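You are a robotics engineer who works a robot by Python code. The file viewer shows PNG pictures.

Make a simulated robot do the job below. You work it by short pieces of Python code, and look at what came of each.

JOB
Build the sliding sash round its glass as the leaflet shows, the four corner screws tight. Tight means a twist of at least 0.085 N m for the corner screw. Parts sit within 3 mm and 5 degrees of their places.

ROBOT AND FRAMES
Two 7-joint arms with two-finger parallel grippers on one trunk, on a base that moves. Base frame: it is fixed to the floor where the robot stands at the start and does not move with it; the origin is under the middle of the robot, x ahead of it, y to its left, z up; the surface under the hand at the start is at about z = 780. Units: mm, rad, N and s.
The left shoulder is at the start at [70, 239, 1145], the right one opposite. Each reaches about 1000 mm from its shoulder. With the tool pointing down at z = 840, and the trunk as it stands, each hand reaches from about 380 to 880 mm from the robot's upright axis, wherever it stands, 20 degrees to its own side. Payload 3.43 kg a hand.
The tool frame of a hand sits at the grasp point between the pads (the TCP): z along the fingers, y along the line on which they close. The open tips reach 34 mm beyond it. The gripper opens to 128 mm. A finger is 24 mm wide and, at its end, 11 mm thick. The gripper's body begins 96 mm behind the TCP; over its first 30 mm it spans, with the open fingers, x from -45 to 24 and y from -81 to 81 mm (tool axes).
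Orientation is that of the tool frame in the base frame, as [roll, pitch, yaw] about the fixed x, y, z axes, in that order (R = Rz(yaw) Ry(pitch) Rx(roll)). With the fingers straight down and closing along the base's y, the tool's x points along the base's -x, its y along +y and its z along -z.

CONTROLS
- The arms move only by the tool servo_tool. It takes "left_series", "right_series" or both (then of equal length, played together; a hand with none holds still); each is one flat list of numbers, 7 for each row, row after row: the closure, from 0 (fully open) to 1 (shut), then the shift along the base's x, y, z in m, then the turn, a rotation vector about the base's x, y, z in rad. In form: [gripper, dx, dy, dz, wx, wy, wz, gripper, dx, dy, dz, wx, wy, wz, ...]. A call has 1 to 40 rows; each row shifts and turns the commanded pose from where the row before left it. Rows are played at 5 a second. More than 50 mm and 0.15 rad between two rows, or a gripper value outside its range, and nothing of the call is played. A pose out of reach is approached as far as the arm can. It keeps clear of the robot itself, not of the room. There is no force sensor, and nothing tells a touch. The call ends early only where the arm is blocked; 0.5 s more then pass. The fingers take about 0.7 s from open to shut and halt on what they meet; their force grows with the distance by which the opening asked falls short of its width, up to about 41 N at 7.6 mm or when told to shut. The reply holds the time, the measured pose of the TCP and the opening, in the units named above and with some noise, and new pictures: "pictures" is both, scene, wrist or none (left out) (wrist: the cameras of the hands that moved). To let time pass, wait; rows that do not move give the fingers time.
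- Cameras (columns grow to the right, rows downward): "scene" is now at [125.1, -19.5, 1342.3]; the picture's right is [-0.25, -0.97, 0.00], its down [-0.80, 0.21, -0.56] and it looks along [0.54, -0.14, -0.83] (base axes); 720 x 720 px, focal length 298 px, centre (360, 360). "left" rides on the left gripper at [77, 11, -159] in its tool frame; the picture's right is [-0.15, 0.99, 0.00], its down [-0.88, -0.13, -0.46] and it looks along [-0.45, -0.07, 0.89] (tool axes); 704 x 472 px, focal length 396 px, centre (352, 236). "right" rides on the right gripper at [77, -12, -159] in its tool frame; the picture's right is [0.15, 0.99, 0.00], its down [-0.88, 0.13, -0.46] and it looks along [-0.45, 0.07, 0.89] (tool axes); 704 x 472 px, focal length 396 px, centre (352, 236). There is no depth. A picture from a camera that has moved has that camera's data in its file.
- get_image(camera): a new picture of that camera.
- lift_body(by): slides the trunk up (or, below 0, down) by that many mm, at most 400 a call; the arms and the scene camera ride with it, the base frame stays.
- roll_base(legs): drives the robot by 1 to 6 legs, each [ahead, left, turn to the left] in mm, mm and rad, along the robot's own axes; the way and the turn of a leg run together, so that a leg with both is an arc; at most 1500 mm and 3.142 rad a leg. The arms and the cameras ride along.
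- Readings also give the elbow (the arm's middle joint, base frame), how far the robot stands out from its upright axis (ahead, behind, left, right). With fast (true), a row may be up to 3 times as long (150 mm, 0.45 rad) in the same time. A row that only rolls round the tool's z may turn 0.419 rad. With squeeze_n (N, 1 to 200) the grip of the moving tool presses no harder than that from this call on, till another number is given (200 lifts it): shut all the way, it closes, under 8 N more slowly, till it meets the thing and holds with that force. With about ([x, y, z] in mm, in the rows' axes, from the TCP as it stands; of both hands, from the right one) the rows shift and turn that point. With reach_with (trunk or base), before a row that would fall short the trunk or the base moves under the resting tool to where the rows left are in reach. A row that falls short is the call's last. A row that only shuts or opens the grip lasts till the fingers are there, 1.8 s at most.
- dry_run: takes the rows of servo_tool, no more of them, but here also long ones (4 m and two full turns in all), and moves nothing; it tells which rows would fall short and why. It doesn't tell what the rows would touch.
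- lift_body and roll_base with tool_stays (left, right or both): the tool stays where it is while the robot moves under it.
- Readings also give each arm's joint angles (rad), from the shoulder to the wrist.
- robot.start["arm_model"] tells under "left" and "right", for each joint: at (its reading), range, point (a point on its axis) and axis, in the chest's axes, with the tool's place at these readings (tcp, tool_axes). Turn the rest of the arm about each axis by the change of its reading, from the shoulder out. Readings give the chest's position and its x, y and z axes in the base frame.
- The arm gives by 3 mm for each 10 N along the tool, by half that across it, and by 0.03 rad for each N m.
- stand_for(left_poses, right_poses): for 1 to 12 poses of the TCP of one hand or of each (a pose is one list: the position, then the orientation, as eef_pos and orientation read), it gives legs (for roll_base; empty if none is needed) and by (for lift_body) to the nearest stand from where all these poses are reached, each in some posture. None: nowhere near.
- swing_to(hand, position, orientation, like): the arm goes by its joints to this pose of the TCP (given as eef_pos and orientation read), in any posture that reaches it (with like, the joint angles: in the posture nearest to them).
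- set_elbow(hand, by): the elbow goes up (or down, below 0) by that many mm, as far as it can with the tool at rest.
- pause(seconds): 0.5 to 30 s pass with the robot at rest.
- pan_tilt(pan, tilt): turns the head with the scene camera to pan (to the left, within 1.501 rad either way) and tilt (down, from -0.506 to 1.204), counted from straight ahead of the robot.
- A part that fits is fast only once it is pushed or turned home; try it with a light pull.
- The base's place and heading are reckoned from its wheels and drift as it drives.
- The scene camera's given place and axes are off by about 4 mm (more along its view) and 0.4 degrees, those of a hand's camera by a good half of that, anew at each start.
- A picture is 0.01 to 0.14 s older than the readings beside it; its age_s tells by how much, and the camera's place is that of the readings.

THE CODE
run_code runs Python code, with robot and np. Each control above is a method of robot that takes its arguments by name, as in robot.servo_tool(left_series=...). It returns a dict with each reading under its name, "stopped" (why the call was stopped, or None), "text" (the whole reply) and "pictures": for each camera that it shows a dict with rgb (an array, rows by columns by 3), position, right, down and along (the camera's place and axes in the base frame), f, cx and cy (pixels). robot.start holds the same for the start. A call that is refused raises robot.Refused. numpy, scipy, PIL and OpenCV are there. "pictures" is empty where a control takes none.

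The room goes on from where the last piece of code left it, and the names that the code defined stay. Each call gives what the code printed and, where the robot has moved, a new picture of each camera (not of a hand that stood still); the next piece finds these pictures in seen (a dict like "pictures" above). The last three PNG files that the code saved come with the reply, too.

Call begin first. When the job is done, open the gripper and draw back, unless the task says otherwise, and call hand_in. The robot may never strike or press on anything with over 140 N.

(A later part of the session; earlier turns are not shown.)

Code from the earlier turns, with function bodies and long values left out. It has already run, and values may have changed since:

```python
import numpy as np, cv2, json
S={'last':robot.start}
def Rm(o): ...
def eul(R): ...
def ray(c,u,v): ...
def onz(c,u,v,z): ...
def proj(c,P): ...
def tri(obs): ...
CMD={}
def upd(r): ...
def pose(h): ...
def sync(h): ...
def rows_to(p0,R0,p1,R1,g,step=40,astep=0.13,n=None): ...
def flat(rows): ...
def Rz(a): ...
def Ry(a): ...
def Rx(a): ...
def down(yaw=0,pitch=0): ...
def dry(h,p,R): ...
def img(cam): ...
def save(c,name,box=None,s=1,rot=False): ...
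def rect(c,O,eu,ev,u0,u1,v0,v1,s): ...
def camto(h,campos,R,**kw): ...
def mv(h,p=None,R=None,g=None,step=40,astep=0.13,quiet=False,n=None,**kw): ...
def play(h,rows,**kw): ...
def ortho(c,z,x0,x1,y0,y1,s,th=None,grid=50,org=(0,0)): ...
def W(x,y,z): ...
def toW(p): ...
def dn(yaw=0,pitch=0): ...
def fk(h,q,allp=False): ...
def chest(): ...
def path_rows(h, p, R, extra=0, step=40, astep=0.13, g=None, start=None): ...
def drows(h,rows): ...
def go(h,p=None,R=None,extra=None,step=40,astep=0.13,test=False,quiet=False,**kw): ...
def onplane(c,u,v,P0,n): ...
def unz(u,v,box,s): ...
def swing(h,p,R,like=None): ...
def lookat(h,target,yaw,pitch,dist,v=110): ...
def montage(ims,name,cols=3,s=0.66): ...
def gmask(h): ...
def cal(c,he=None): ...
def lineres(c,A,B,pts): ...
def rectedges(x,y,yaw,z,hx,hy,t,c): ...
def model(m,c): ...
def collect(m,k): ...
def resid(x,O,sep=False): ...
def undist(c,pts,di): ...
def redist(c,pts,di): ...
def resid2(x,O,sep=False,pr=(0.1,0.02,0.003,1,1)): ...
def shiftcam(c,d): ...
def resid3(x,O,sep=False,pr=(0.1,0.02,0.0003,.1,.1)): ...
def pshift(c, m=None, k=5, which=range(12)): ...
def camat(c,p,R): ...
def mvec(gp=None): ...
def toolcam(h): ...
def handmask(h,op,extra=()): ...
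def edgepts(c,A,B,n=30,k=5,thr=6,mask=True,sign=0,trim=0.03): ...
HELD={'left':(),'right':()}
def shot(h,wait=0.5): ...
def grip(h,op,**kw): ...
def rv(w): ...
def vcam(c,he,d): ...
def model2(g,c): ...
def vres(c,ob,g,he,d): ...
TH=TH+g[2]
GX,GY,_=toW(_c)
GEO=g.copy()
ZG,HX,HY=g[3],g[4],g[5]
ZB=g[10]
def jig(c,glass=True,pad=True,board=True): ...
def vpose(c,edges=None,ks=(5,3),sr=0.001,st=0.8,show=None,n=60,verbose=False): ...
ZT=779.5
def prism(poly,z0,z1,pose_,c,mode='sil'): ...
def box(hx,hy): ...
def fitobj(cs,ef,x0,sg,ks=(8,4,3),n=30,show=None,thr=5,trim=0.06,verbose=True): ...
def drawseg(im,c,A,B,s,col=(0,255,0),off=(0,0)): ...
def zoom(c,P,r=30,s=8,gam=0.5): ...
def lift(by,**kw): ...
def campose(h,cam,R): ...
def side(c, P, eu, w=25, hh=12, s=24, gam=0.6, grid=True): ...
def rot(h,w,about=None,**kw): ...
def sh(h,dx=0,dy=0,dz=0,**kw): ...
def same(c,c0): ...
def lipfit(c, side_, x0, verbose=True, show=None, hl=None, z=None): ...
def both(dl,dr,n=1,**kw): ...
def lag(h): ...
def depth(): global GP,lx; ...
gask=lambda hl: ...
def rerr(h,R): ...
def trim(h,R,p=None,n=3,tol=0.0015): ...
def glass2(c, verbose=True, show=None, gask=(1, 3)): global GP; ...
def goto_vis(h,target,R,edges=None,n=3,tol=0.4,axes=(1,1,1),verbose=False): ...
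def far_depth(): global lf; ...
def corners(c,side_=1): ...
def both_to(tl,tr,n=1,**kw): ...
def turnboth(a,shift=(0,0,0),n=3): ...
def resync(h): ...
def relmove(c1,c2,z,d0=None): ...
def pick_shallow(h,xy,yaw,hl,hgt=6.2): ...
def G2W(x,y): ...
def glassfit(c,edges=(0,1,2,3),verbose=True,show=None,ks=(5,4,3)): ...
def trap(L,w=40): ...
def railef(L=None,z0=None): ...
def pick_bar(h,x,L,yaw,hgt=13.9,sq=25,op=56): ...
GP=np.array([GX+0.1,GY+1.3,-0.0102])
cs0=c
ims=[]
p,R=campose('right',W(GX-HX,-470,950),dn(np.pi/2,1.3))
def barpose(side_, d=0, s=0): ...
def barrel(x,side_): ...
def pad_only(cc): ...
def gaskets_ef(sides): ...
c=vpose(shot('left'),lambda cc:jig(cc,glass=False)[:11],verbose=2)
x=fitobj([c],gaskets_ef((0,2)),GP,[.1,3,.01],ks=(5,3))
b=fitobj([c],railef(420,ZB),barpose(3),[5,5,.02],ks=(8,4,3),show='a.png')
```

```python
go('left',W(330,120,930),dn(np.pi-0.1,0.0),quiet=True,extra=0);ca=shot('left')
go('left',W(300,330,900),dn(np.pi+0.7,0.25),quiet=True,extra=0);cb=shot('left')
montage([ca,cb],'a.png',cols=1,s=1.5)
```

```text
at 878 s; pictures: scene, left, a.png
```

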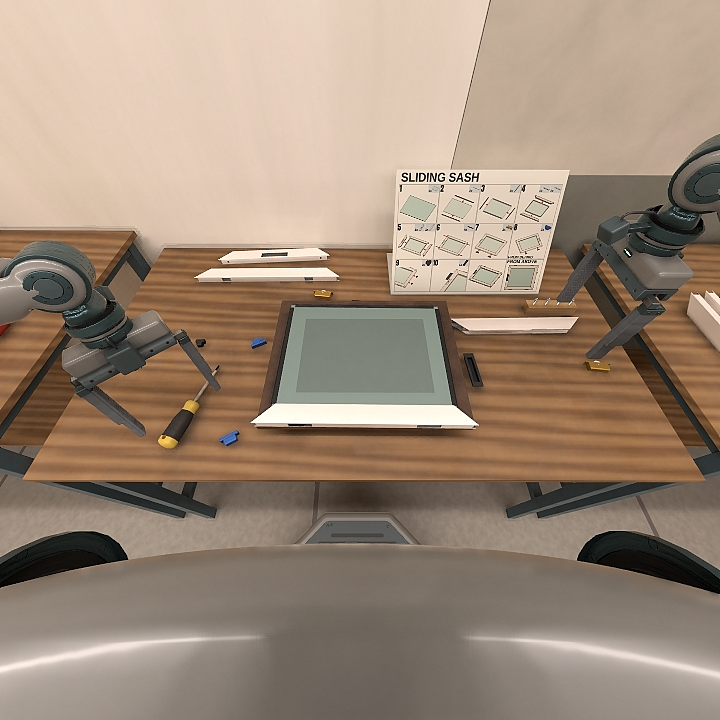

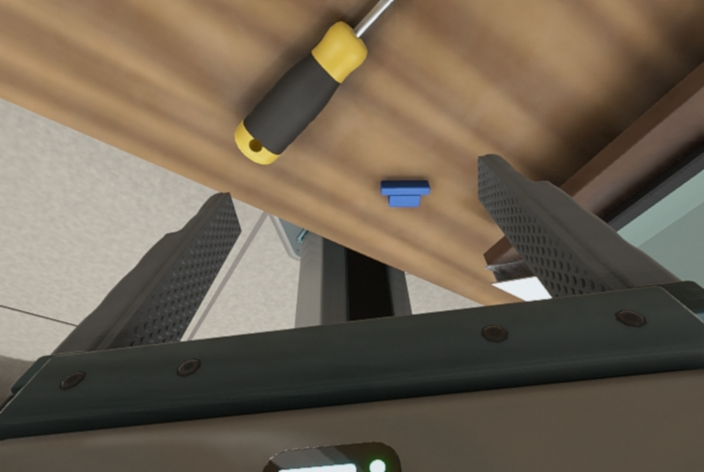

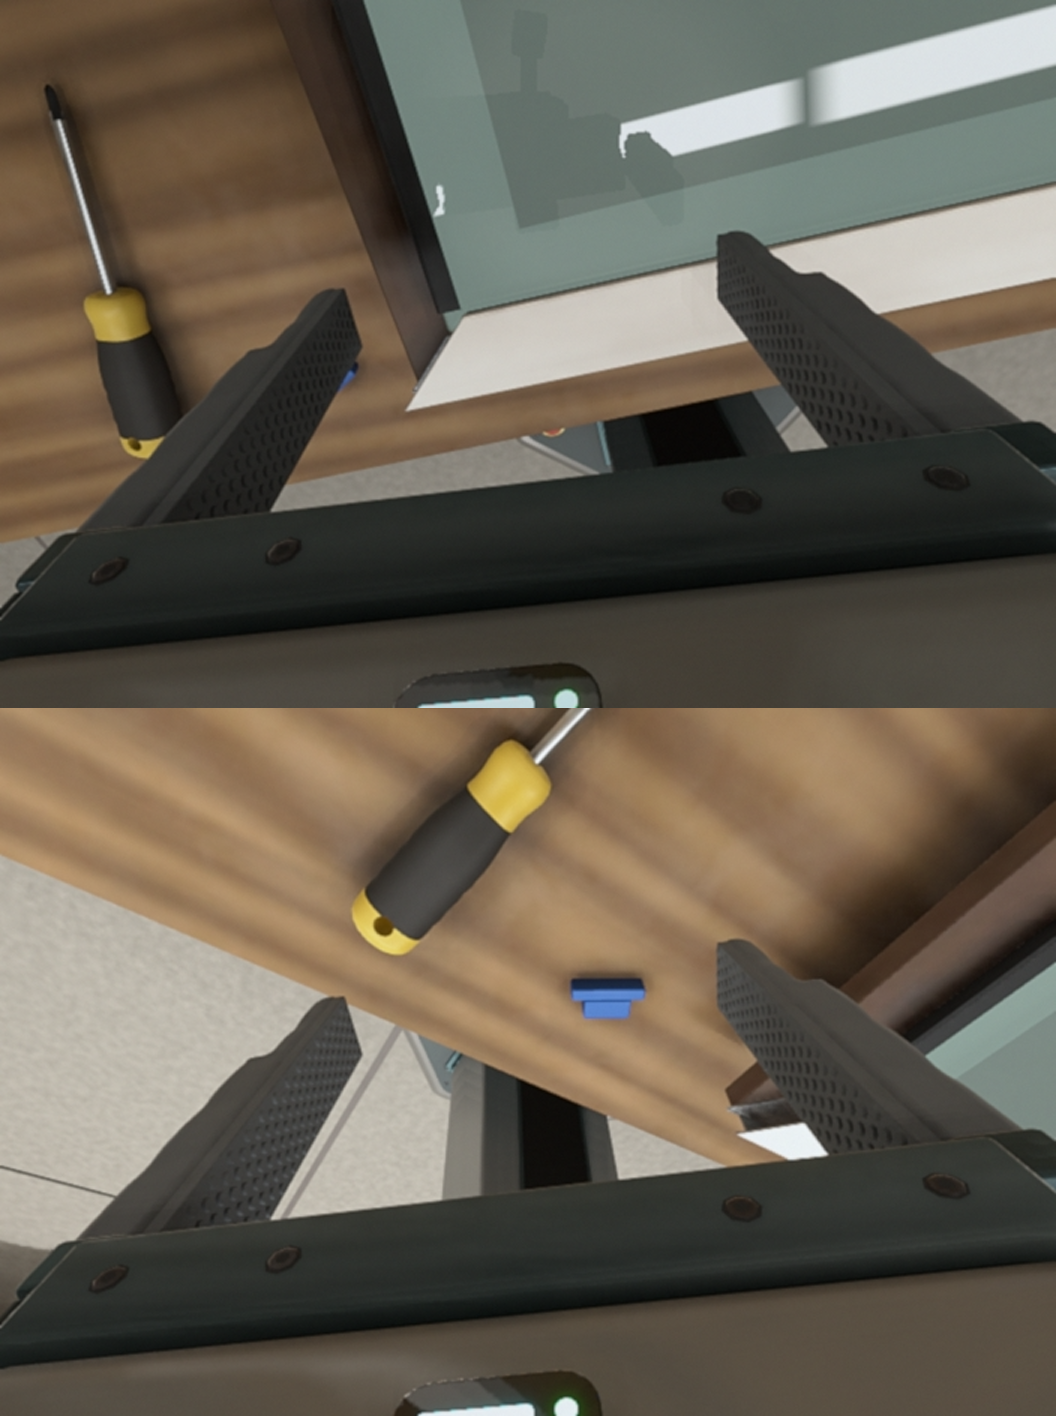

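```python
def xyint(obs):
    A=[];b=[]
    for c,u,v in obs:
        d=toW(ray(c,u,v));p=toW(c['position']);n=np.array([-d[1],d[0]]);A.append(n);b.append(n@p[:2])
    return np.linalg.lstsq(np.array(A),np.array(b),rcond=None)[0]
print(xyint([(ca,431,297),(cb,347,290)]),xyint([(ca,489,290),(cb,391,290)]),toW([*S['last']['robot x, y, heading'][:2],0]))
```

```text
[-127.7328   60.9061] [-130.1626  -58.5214] [-72.5665   0.1447   0.    ]
at 878 s; pictures: none, as the robot has not moved
```

```python
go('left',W(380,330,1000),dn(np.pi/2),quiet=True,extra=0)
def roll(legs,**kw):
    r=upd(robot.roll_base(legs=legs,**kw));sync('left');sync('right');print('base',toW([*r['robot x, y, heading'][:2],0]).round(1),r['robot x, y, heading'][2]);return r
roll([[115,0,0]])
def reloc(cs,ef=None):
    global TH,GX,GY,GP
    def f(x,cc):
        E=[e if not e[2] else None for e in rectedges(x[0],x[1],x[2],ZG-GEO[3]+GEO[7],GEO[8],GEO[9],0,cc)]
        return E
    x=fitobj(cs,f,[GX,GY,0],[6,6,.02],ks=(12,5,3),thr=4,n=40)
    rel=GP-[GX,GY,0];c0=W(x[0],x[1],0);TH+=x[2];GX,GY,_=toW(c0);GP=rel+[GX,GY,0];print('jig',GX,GY,TH)
cs=[]
for X,Y,yaw in [(440,90,np.pi/2),(450,60,np.pi/2+0.3),(480,40,0.5),(490,0,0.1)]:
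    go('left',W(X,Y,1000),dn(yaw),quiet=True,extra=0);cs.append(shot('left'))
reloc(cs)
```

```text
base [44.7 -4.6  0. ] -0.243
fit [440.0201 -16.7001   0.0012] +- [0.059 0.054 0.001] res 0.36 [(0, 1, 20), (0, 2, 35), (0, 3, 16), (1, 1, 21), (1, 2, 38), (1, 3, 17), (2, 0, 18), (2, 1, 40), (2, 2, 37), (3, 0, 32), (3, 1, 31), (3, 2, 23)]
jig 440.00004283315576 -17.22083546853163 -0.24180163902089147
at 893 s; pictures: scene, right, left
```

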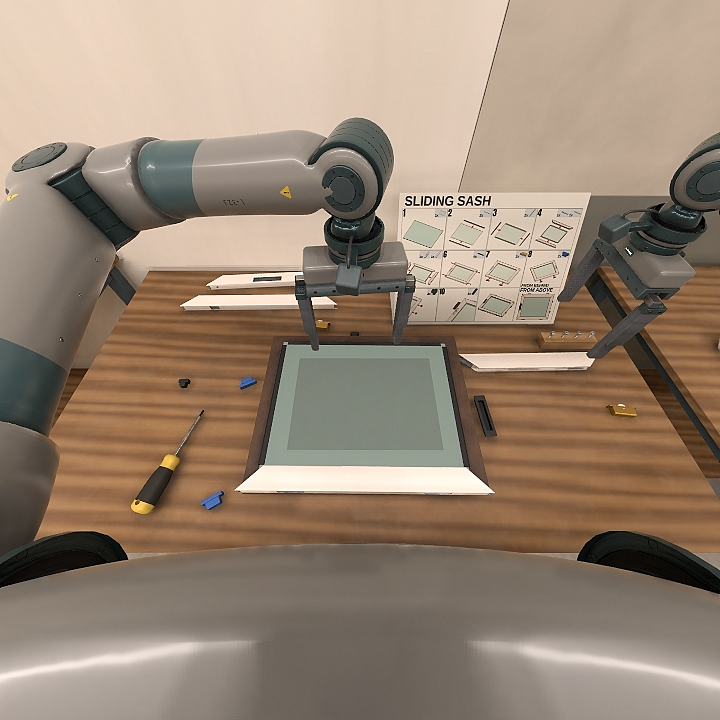

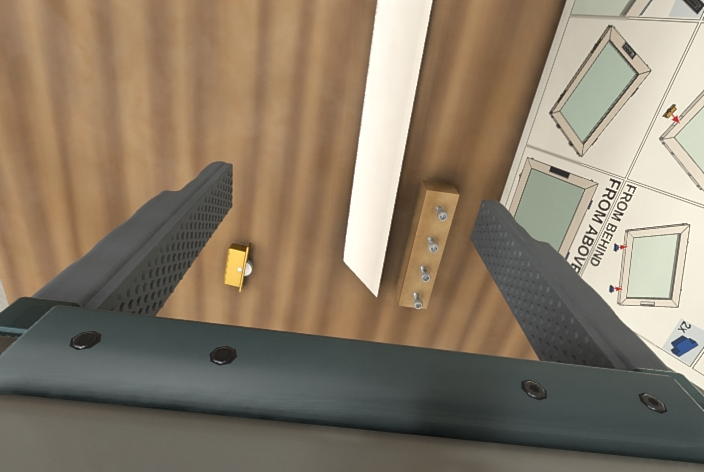

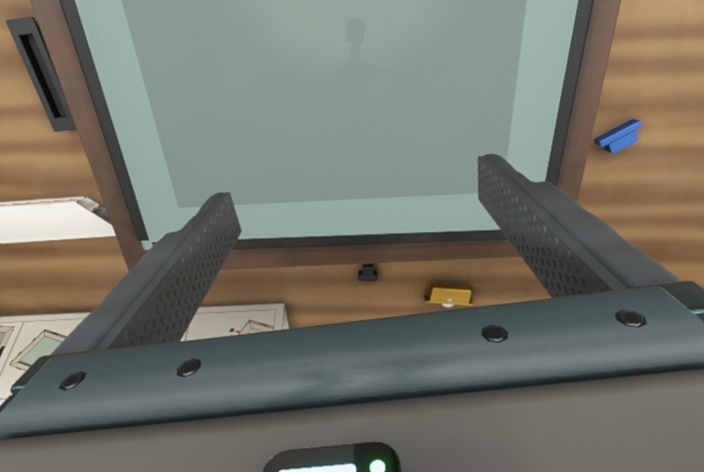

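```python
go('right',W(470,-420,980),dn(-np.pi/2),quiet=True,extra=0)
go('left',W(560,300,950),dn(np.pi),quiet=True,extra=0)
go('left',W(700,300,920),dn(1.5*np.pi),extra=0);grip('left',56)
cs=[]
for Y in (380,270,140):
    go('left',W(760,Y,900),dn(1.5*np.pi),quiet=True,extra=0);cs.append(shot('left'))
print(S['last']['left_joint angles'])
rT=fitobj(cs,railef(420),[758,270,-np.pi/2],[10,10,.05],ks=(16,6,3),show='a.png')
```

```text
left W [698.1 300.6 918.5] err [-1.9  0.6 -1.5] [ 0.     0.001 -0.002] q [ 1.46  0.79 -1.44  1.6  -1.65  1.62  2.37] t 902.1
[1.459, 0.412, -1.473, 1.306, -1.686, 1.593, 2.454]
fit [765.0143 264.0464  -1.5532] +- [0.051 0.19  0.001] res 0.12 [(0, 0, 16), (0, 2, 16), (1, 0, 17), (1, 2, 21), (2, 0, 13), (2, 1, 30), (2, 2, 11)]
at 908 s; pictures: scene, right, left
```

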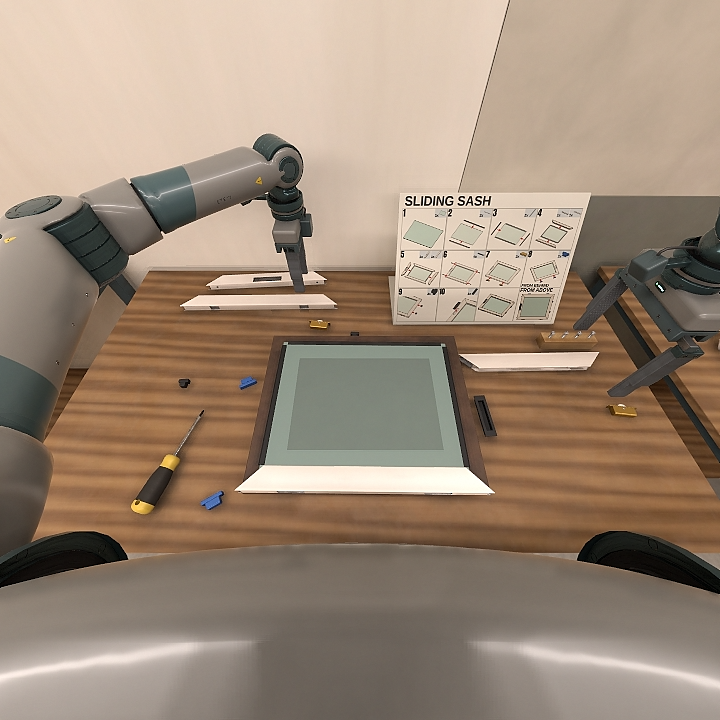

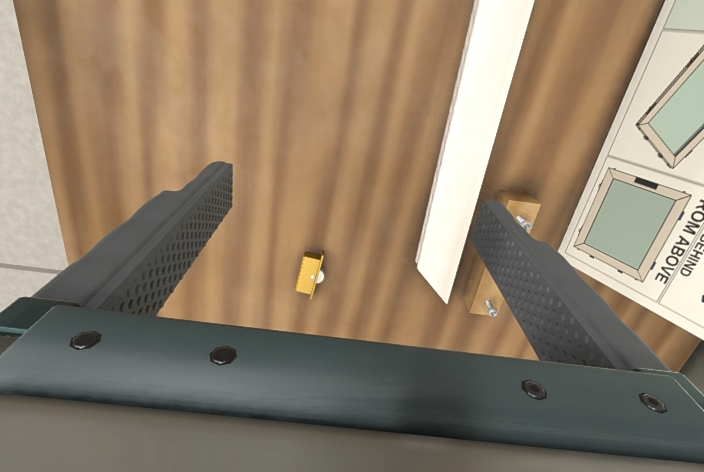

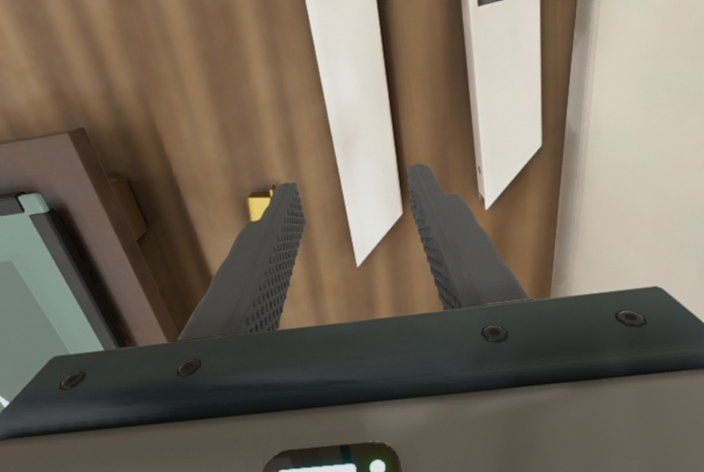

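```python
def pick_bar(h,x,L,yaw,hgt=14.0,sq=25,op=54):
    xy=np.array(x[:2]);R=dn(yaw);grip(h,op,squeeze_n=200);HELD[h]=()
    go(h,W(*xy,ZT+34.7+60),R,quiet=True,extra=0);go(h,W(*xy,ZT+34.7+32),R,quiet=True,step=15,extra=0)
    c=shot(h);x2=fitobj([c],railef(L),x[:3],[4,4,.02],ks=(10,4,3),verbose=False)
    off=(Rz(-yaw)@np.r_[x2[:2]-xy,0])[1];print('lateral',off.round(2),'dyaw',(x2[2]-x[2]).round(4))
    assert abs(off)<4
    e=toW(pose(h)[0]-CMD[h][0]);base=np.r_[xy-e[:2]*0.7+(Rz(yaw)@[0,off*0.7,0])[:2],ZT+34.7]
    mv(h,W(*(base+[0,0,4])),step=10,quiet=True);c0=shot(h)
    for dz in (1,-1,-2.5,-4):
        mv(h,W(*(base+[0,0,dz])),quiet=True);c=shot(h);d=relmove(c0,c,ZT+6);c0=c;print(dz,toW(c['tcp'][0]).round(1),d[:3].round(2))
        if dz<0 and d[2]>-0.2: break
    def ztop(c):
        f=lambda y,cc:[None if e[2] else e for e in prism(trap(L,40.2),ZT,y[3],y,cc,mode='top')]
        y=fitobj([c],f,np.r_[x2[:3],ZT+18],[4,4,.02,3],ks=(5,3),n=120,verbose=False);return c['tcp'][0][2]-y[3]
    z0=ztop(c);z=hgt
    for i in range(7):
        mv(h,W(*(base+[0,0,z])),step=8,quiet=True);c=shot(h);hh=ztop(c)-z0;print(' up',round(z,2),hh.round(2),c['tcp'][0][2])
        if abs(hh-hgt)<0.55: break
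        z+=np.clip((hgt-hh)*0.9,-2,2)
    assert abs(hh-hgt)<0.7
    op=grip(h,0,squeeze_n=sq);c=shot(h);Rp=pose(h)[1]
    print('open',op,'rot',rerr(h,R),'tcp',toW(c['tcp'][0]).round(1))
    HELD[h]=([[x,y,z] for x in (-150,150) for y in (-23,23) for z in (28,50)],)
    sh(h,dz=10,step=5,quiet=True);print('open',S['last'][h+'_opening'])
    return R.T@Rp,hh
dR,hg=pick_bar('left',rT,420,1.5*np.pi+rT[2]+np.pi/2)
assert S['last']['left_opening']>38
sh('left',dz=100,step=20,quiet=True)
go('left',W(560,330,940),dn(1.5*np.pi),step=25,quiet=True,extra=0)
go('left',W(560,330,940),dn(np.pi),step=25,astep=0.08,quiet=True,extra=0)
Rt=dn(np.pi/2+GP[2])@dR
go('left',W(560,280,940),Rt,step=25,astep=0.08,quiet=True,extra=0)
go('left',W(*G2W(170,0),935),Rt,step=25,astep=0.08,quiet=True,extra=0)
ZR=ZB+34.7+hg
go('left',W(*G2W(168,0),ZR+5),Rt,step=10,extra=0);print(S['last']['left_opening'])
```

```text
lateral 0.06 dyaw 0.0021
1 [764.3 264.4 815.4] [-0.05  0.1  -3.75]
-1 [765.  264.7 813.3] [-0.09 -0.42 -0.42]
-2.5 [765.  264.7 813.3] [ 0.01  0.07 -0.04]
 up 14.0 13.52 827.4
open 39.6 rot [ 0.005  -0.0025 -0.0026] tcp [765.1 262.8 827.6]
open 39.6
left W [606.6 -17.6 891.1] err [-1.5  0.1 -1.6] [ 0.     0.004 -0.007] q [ 1.41  0.25 -1.49  1.72 -1.71  1.63 -0.14] t 938.9
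39.6
at 939 s; pictures: scene, left
```

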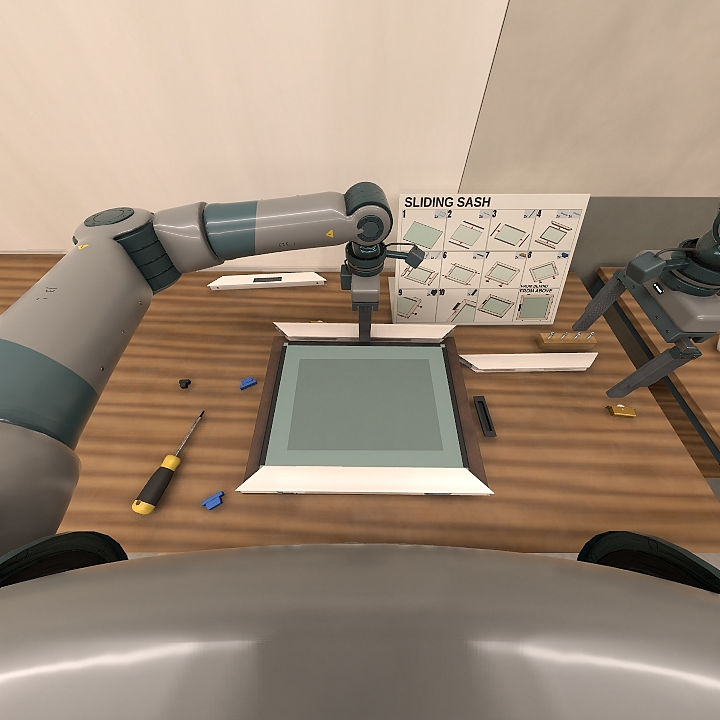

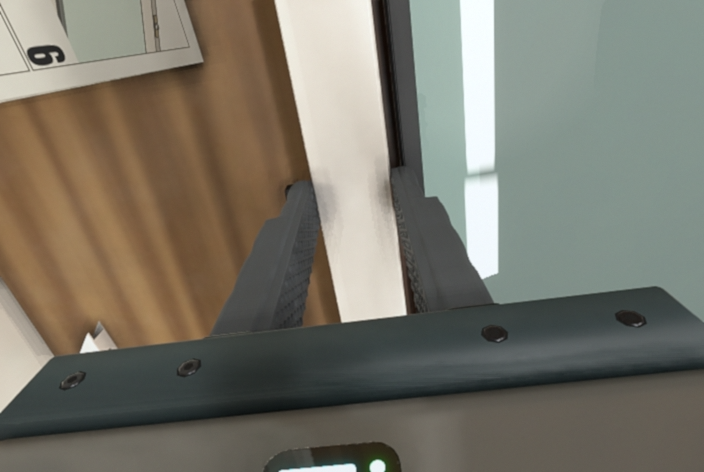

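```python
mv('left',CMD['left'][0]+W(-3,0,-3.3),rv(W(0,-0.003,0.004))@CMD['left'][1],step=3)
go('right',W(600,-290,930),dn(-0.1),quiet=True,extra=0)
cr=vpose(shot('right'),lambda cc:[e if i in (4,5,7,8) else None for i,e in enumerate(jig(cc,glass=False))],verbose=2)
x=fitobj([cr],gaskets_ef((0,)),GP,[.1,3,.001],ks=(5,3));print(x-[GX,GY,0])
b=fitobj([cr],lambda x,c:prism(trap(420),ZB,ZB+18.3,x,c,mode='top'),barpose(1,14),[3,5,.01],ks=(6,4,3),show='a.png');print(barrel(b,1))
```

```text
left at [ 581.7 -161.3  888.3] err [-1.6  0.7 -1.1] [ 0.001  0.006 -0.008] open 39.6 t 939.8
vis tcp [ 601.49 -291.13  929.4 ] cmd [ 600. -290.  930.] d [ 1.63 -0.    0.1 ] [ 0.  -0.2 -0.5] [(5, 12, -0.01)]
fit [440.1    -15.3178  -0.0102] +- [0.1   0.172 0.001] res 0.05 [(0, 0, 7)]
[ 0.1     1.903  -0.0102]
fit [605.1024 -17.7205   1.5563] +- [0.387 0.314 0.003] res 0.11 [(0, 0, 8), (0, 2, 8), (0, 3, 22)]
[15.0121 -0.1166 -0.0043]
at 943 s; pictures: scene, right, left, a.png
```

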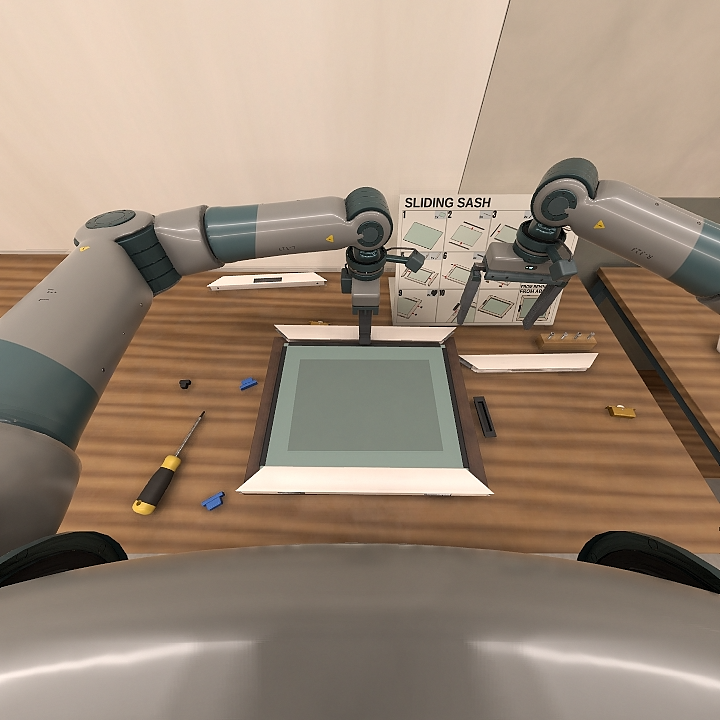

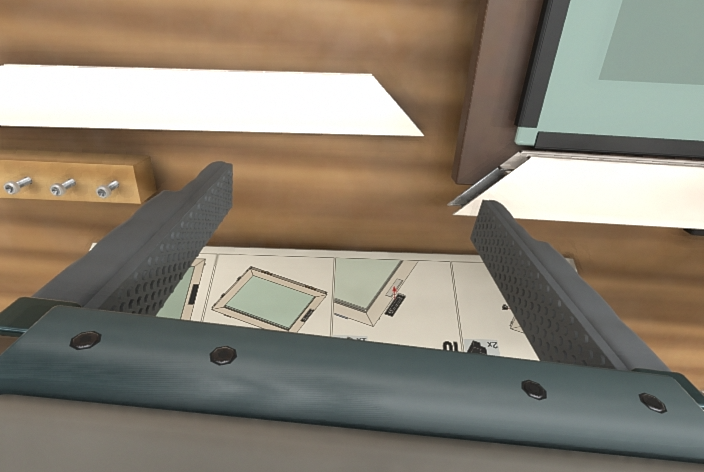

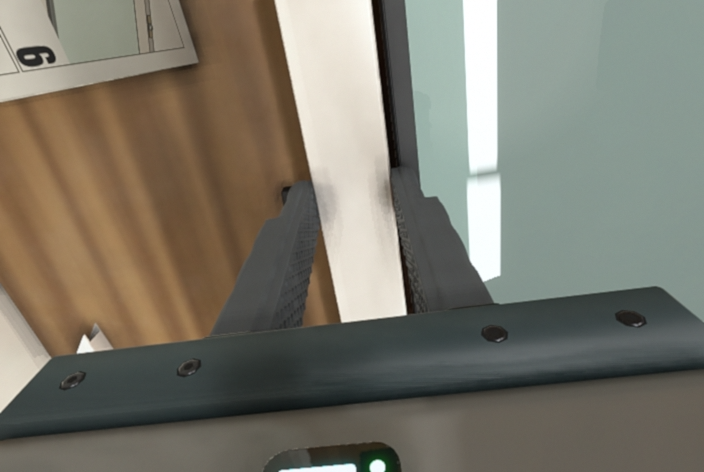

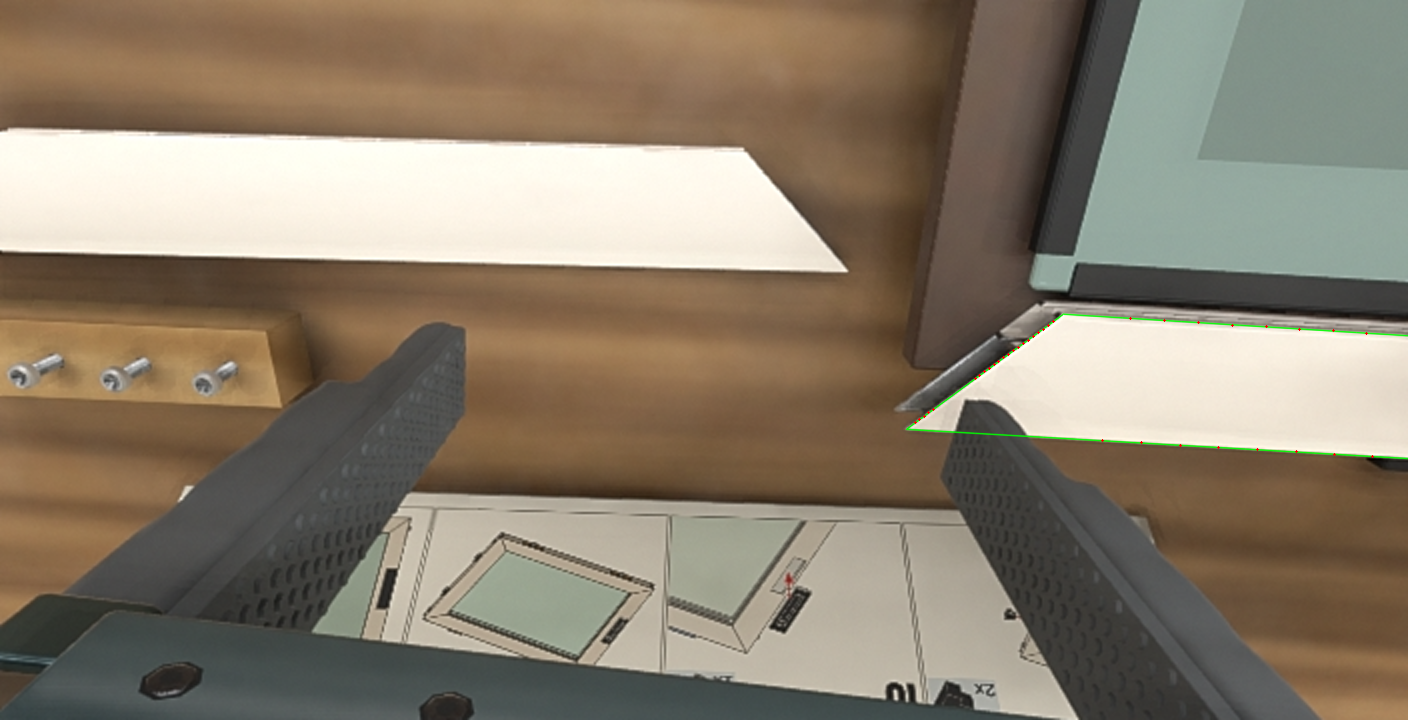

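```python
mv('left',CMD['left'][0]+W(-2,0.5,-0.9),rv(W(0,0,0.003))@CMD['left'][1],step=3);l0=lag('left')[0]
for i in range(7):
    sh('left',dx=-2.3,quiet=True)
    c=same(shot('right'),cr);b=fitobj([c],lambda x,c:prism(trap(420),ZB,ZB+18.1,x,c,mode='top'),b-[2,0,0],[3,5,.001],ks=(6,4,3),verbose=False)
    print(lag('left'),rerr('left',CMD['left'][1]).round(3),barrel(b,1).round(2))
    if lag('left')[0]>l0+2.8: break
```

```text
left at [ 580.8 -161.1  887.8] err [-0.6 -0.1 -0.7] [-0.    -0.    -0.001] open 39.6 t 944.4
[-1.   2.4  0.1] [ 0.002  0.001 -0.005] [11.85  2.86 -0.  ]
[-0.5  0.4 -1.3] [-0.    -0.    -0.002] [ 9.7  2.4 -0. ]
[-0.9  0.7 -0.3] [ 0.001 -0.    -0.002] [ 7.21  2.59 -0.  ]
[-1.2 -0.1  0.3] [ 0.001 -0.    -0.002] [ 5.23  2.64 -0.  ]
[-0.2  1.  -1.2] [-0.    -0.    -0.005] [ 2.16  2.59 -0.  ]
[-0.7  0.7 -0.3] [-0.    -0.    -0.005] [ 0.32  2.32 -0.  ]
[ 1.3  0.6 -0.3] [ 0.002 -0.004 -0.006] [-0.16  2.29 -0.  ]
at 952 s; pictures: scene, left
```

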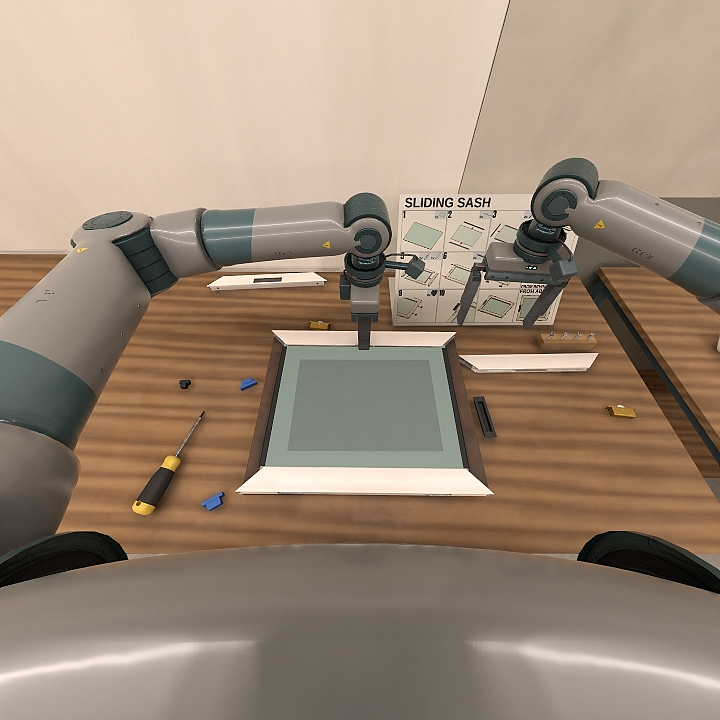

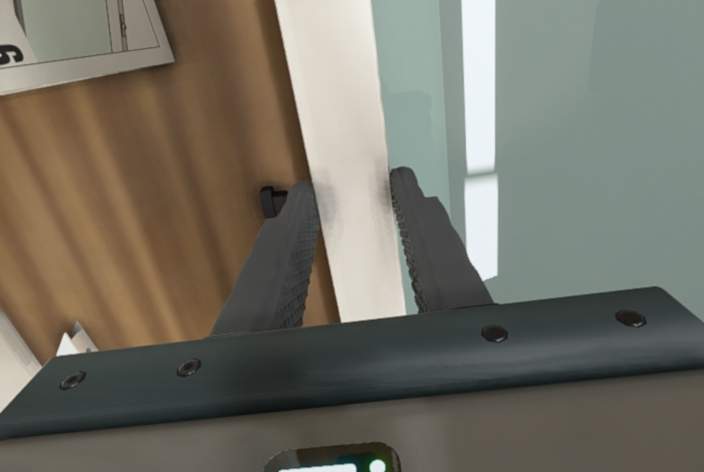

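```python
sh('left',dx=3,quiet=True);sh('left',dy=-1.4,quiet=True);sh('left',dx=-2.5,quiet=True)
c=same(shot('right'),cr);b=fitobj([c],lambda x,c:prism(trap(420),ZB,ZB+18.1,x,c,mode='top'),b,[3,5,.001],ks=(6,4,3),verbose=False);print(barrel(b,1))
grip('left',50,squeeze_n=200);HELD['left']=();sh('left',dz=45,step=15,quiet=True)
go('right',W(470,-420,980),dn(-np.pi/2),quiet=True,extra=0)
def padonly(cc): return [e if 4<=i<8 else None for i,e in enumerate(jig(cc,glass=False))]
def padsides(cc): return [e if (4<=i<8 or i in (8,10)) else None for i,e in enumerate(jig(cc,glass=False))]
grip('left',128)
go('left',W(590,GY,1000),dn(0),quiet=True,extra=0);ca=vpose(shot('left'),padonly,verbose=2)
go('left',W(370,GY-5,1000),dn(0),quiet=True,extra=0);cb=vpose(shot('left'),padonly,verbose=2)
x=fitobj([ca,cb],gaskets_ef((0,2)),GP,[.1,3,.01],ks=(5,3));print(x-[GX,GY,0]);GP=x
b1=fitobj([ca],railef(420,ZB),barpose(1),[5,5,.02],ks=(8,4,3),show='a.png');print(barrel(b1,1))
b3=fitobj([cb],railef(420,ZB),barpose(3),[5,5,.02],ks=(8,4,3));print(barrel(b3,3))
```

```text
[-0.2394  0.8494 -0.0015]
vis tcp [590.94 -14.87 998.77] cmd [ 590.   -17.2 1000. ] d [-0.02  0.47  0.67] [ 0.2  0.1 -1. ] [(4, 19, 0.0), (5, 60, -0.0), (6, 6, -0.02)]
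vis tcp [369.51 -19.94 998.8 ] cmd [ 370.   -22.2 1000. ] d [-0.    0.78  0.  ] [ 0.3 -0.4 -0.7] [(4, 30, 0.0), (6, 19, -0.01)]
fit [440.1    -16.0078  -0.0102] +- [0.1   0.088 0.001] res 0.15 [(0, 0, 11), (0, 1, 5), (1, 0, 11), (1, 1, 13)]
[ 0.1     1.213  -0.0102]
fit [589.596  -17.9332   1.561 ] +- [0.073 0.233 0.001] res 0.18 [(0, 0, 25), (0, 1, 30), (0, 3, 30)]
[-0.4922 -0.4079  0.0003]
fit [289.1344 -15.9325   4.7031] +- [0.073 0.191 0.001] res 0.07 [(0, 0, 11), (0, 1, 30), (0, 2, 30), (0, 3, 4)]
[0.9587 1.457  0.0008]
at 965 s; pictures: scene, right, left, a.png
```

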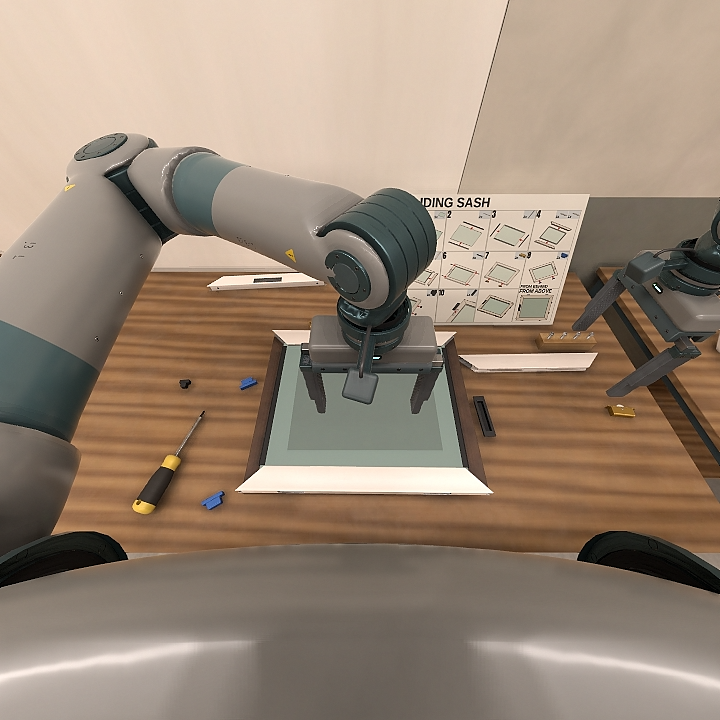

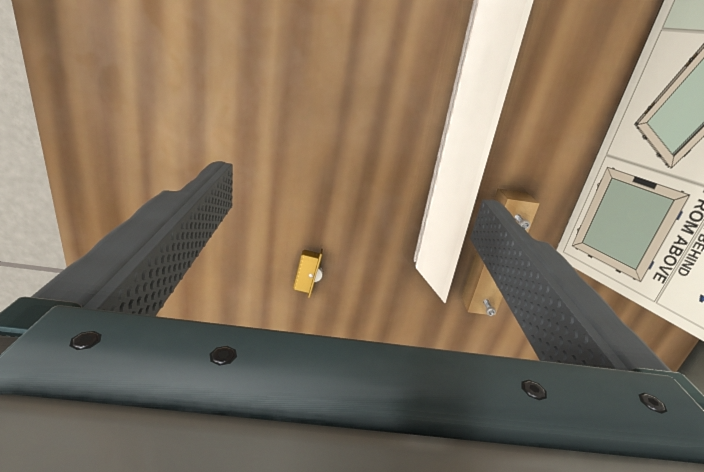

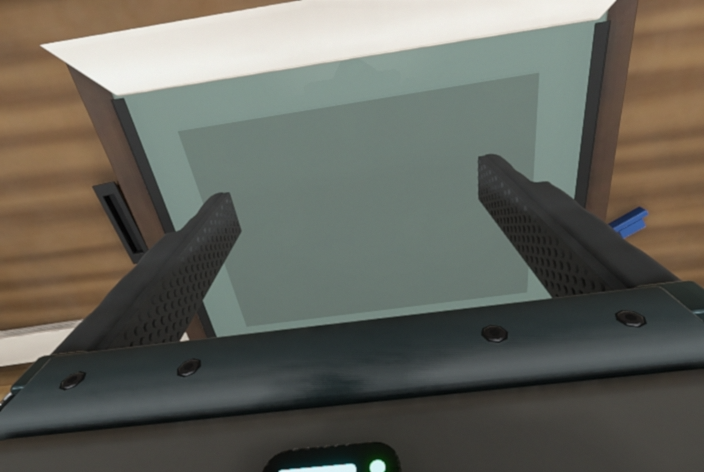

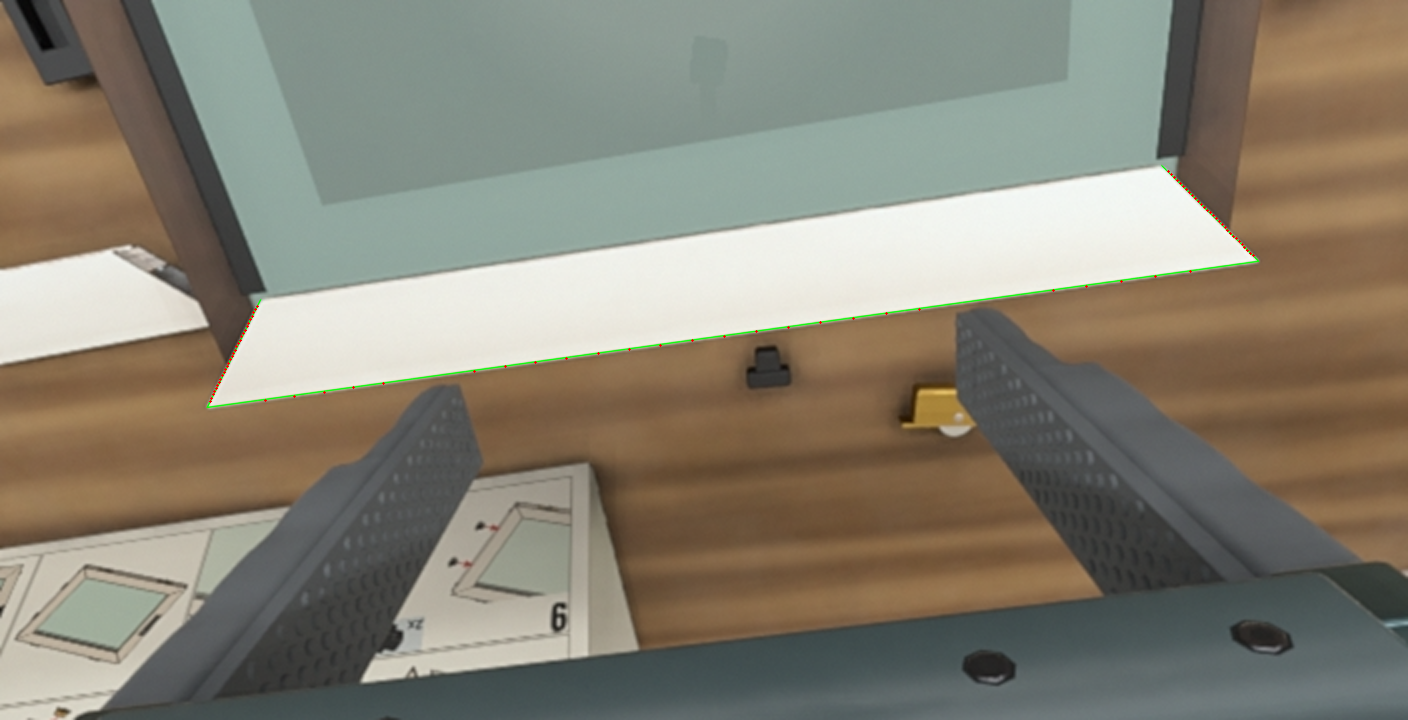

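```python
go('left',W(600,280,960),dn(np.pi/2),quiet=True,extra=0);grip('left',70)
def tiltY(R,a): return rv(W(0,-a,0))@R    # fingers lean toward +X
go('left',W(790,330,900),tiltY(dn(np.pi/2),0.3),extra=0);c1=shot('left')
go('left',W(790,180,900),tiltY(dn(np.pi/2),0.3),extra=0);c2=shot('left')
save(np.hstack([ortho(c2,ZT,760,960,60,330,2.5),ortho(c1,ZT+18,760,960,200,470,2.5)]),'b.png')
rH=fitobj([c1,c2],lambda x,c:prism(trap(340),ZT,ZT+18,x,c,mode='top'),[848,265,-np.pi/2+0.04],[10,10,.05],ks=(14,6,3),show='a.png')
```

```text
left W [790.  330.5 897.5] err [ 0.   0.5 -2.5] [-0.001  0.003 -0.005] q [ 1.37  0.78 -1.39  1.48 -1.9   1.36 -0.88] t 971.9
left W [788.  179.5 900.3] err [-2.  -0.5  0.3] [ 0.     0.001 -0.004] q [ 1.39  0.55 -1.41  1.51 -1.97  1.45 -0.63] t 973.7
fit [848.5554 264.6614  -1.5059] +- [0.121 0.281 0.001] res 0.25 [(0, 0, 17), (0, 3, 28), (1, 0, 20), (1, 1, 4)]
at 974 s; pictures: scene, left, b.png, a.png
```

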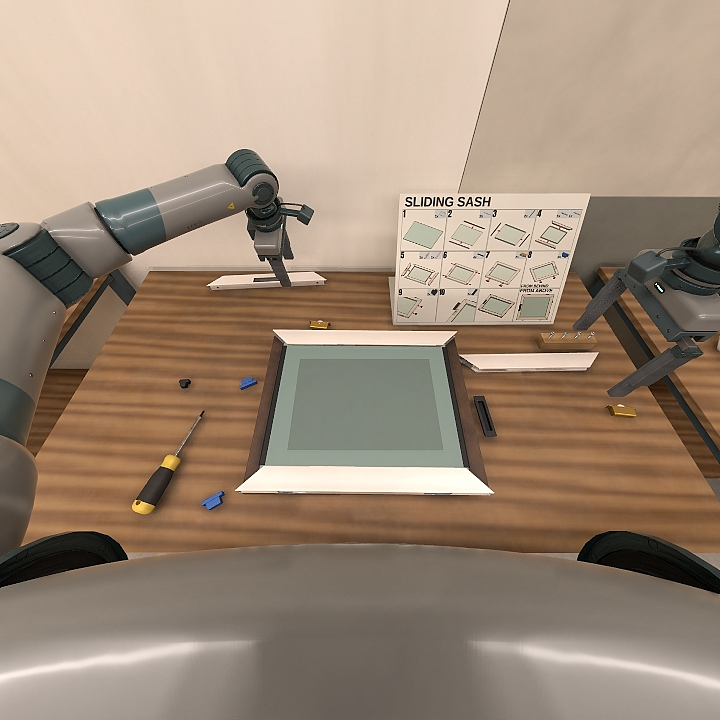

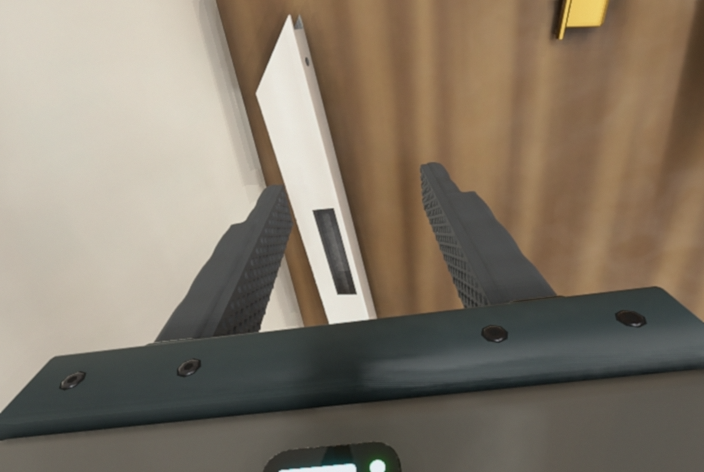

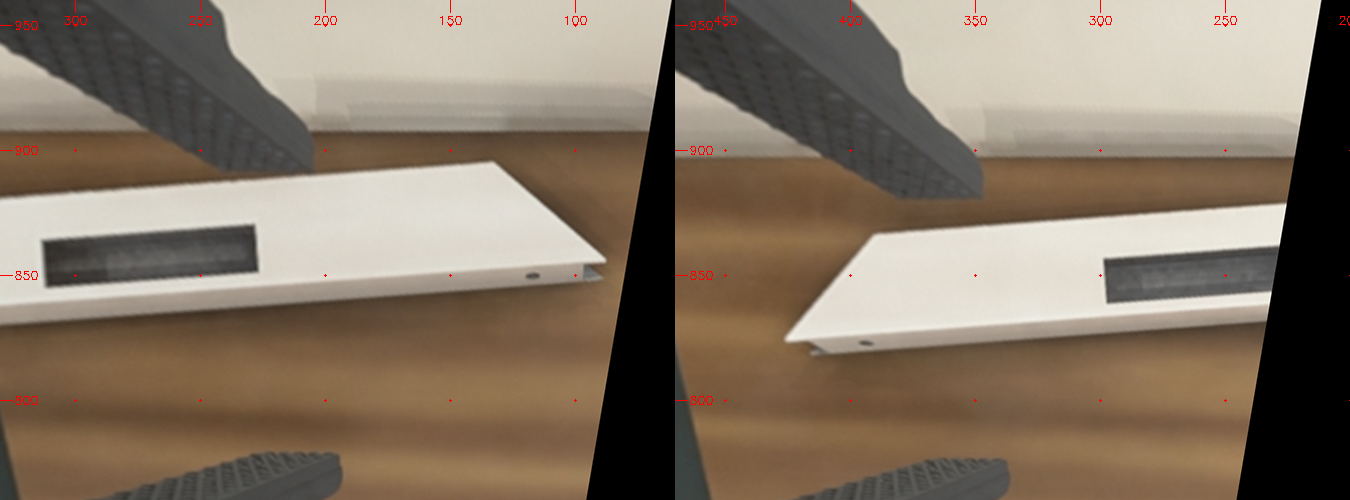

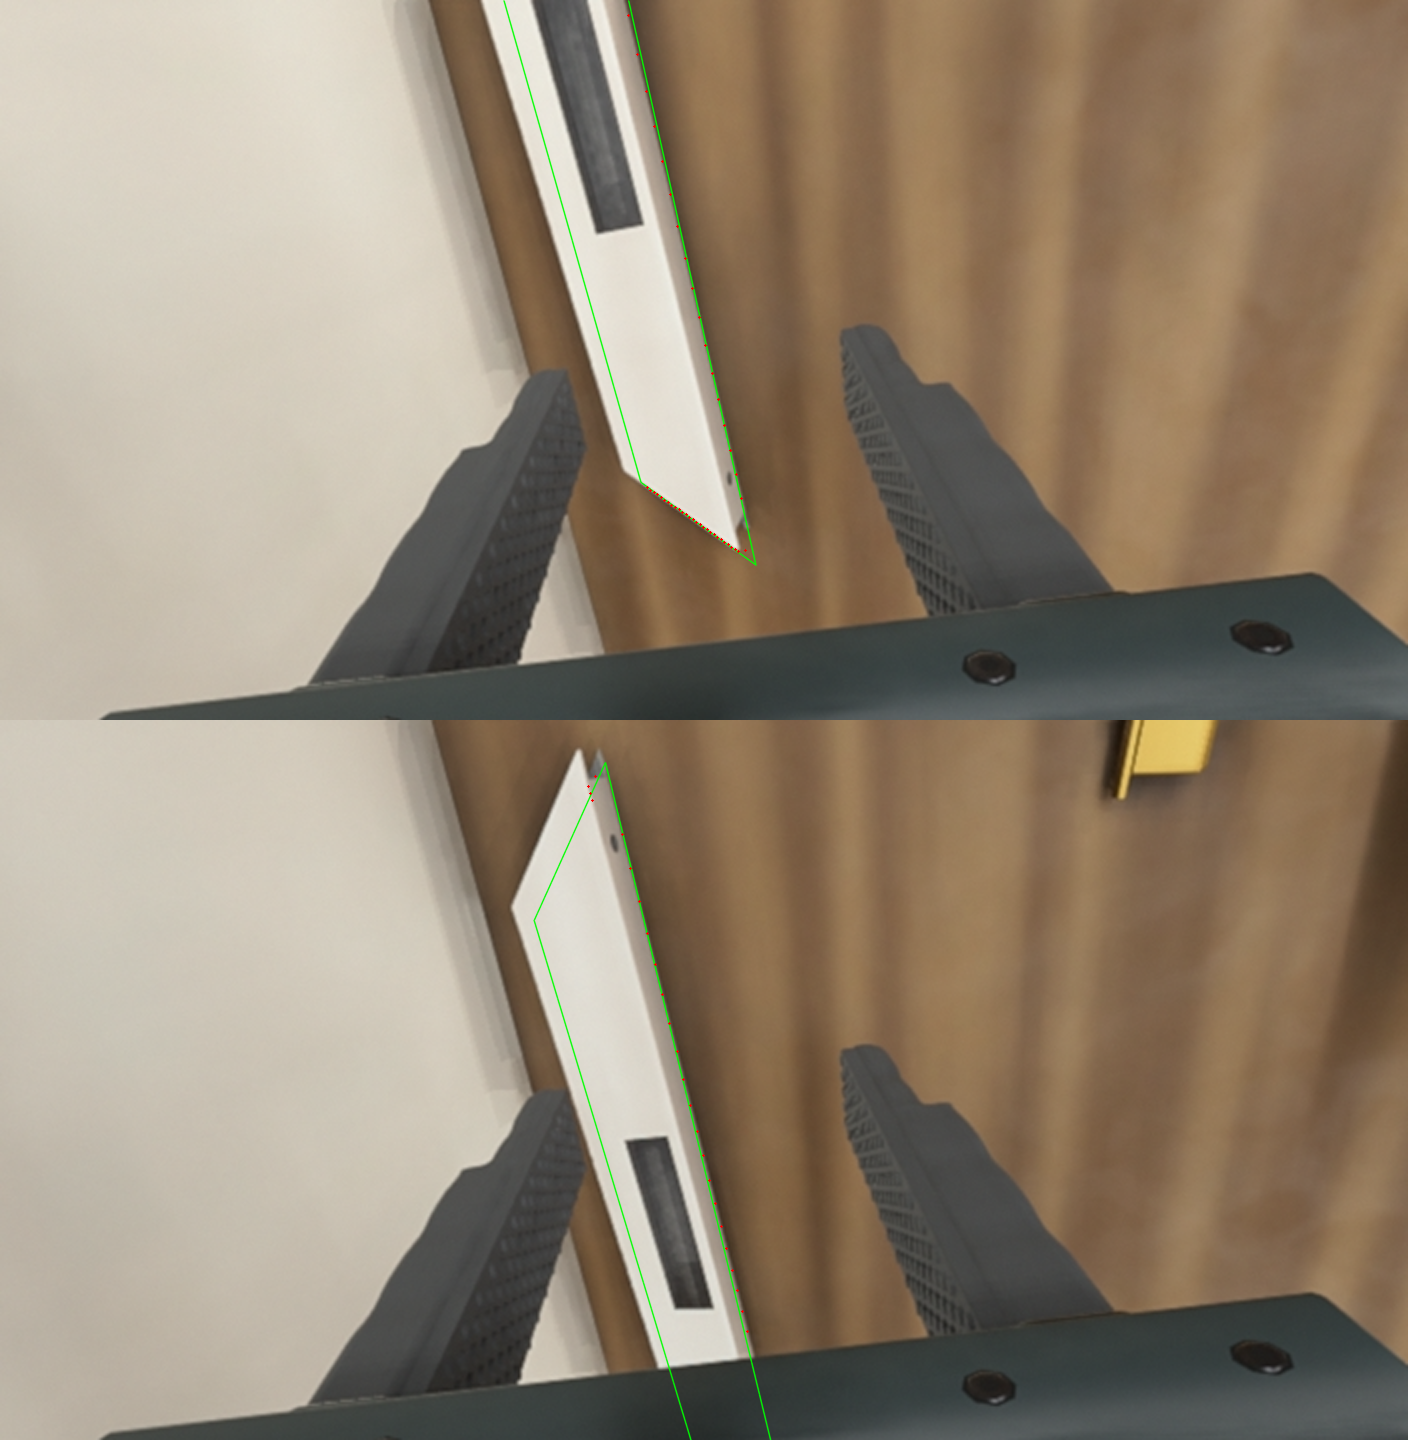

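```python
rH=fitobj([c1,c2],lambda x,c:prism(trap(340),ZT,ZT+18,x,c),[855,257,-np.pi/2+0.06],[10,10,.05],ks=(10,6,3))
Rd=dn(0.06,0.3)
go('left',W(720,260,930),Rd,extra=0);grip('left',110)
corner=np.array([12,0,34.7])   # lower edge of the leaning fingertip, tool frame
def tcp_for(P,R,pt): return W(*P)-R@pt
go('left',tcp_for((rH[0]-3,rH[1],ZT+18+25),Rd,corner),Rd,extra=0,step=20)
go('left',tcp_for((rH[0]-3,rH[1],ZT+18+5),Rd,corner),Rd,extra=0,step=8)
c=shot('left')
for i in range(5):
    sh('left',dz=-2,quiet=True);print(lag('left'))
    if lag('left')[2]>1.8: break
```

```text
fit [855.835  259.0542  -1.5026] +- [0.067 0.201 0.001] res 0.23 [(0, 0, 17), (0, 2, 19), (0, 3, 30), (1, 0, 21), (1, 1, 30), (1, 2, 15)]
left W [718.2 261.1 928.4] err [-1.8  1.1 -1.6] [-0.003 -0.001 -0.007] q [ 1.52  0.8  -1.55  1.8  -1.88  1.41 -2.06] t 977.0
left W [851.7 260.5 856.5] err [-2.3  1.4 -2.7] [-0.001  0.001 -0.007] q [ 1.42  0.55 -1.55  1.2  -1.87  1.24 -2.39] t 979.8
left W [851.4 259.4 836.8] err [-2.6  0.3 -2.4] [ 0.001 -0.    -0.007] q [ 1.4   0.54 -1.56  1.18 -1.88  1.21 -2.39] t 980.7
[-1.6 -0.2 -1.6]
[-2.4  1.1 -1. ]
[-2.4  1.1  1. ]
[-2.4  1.1  2.9]
at 983 s; pictures: scene, left
```

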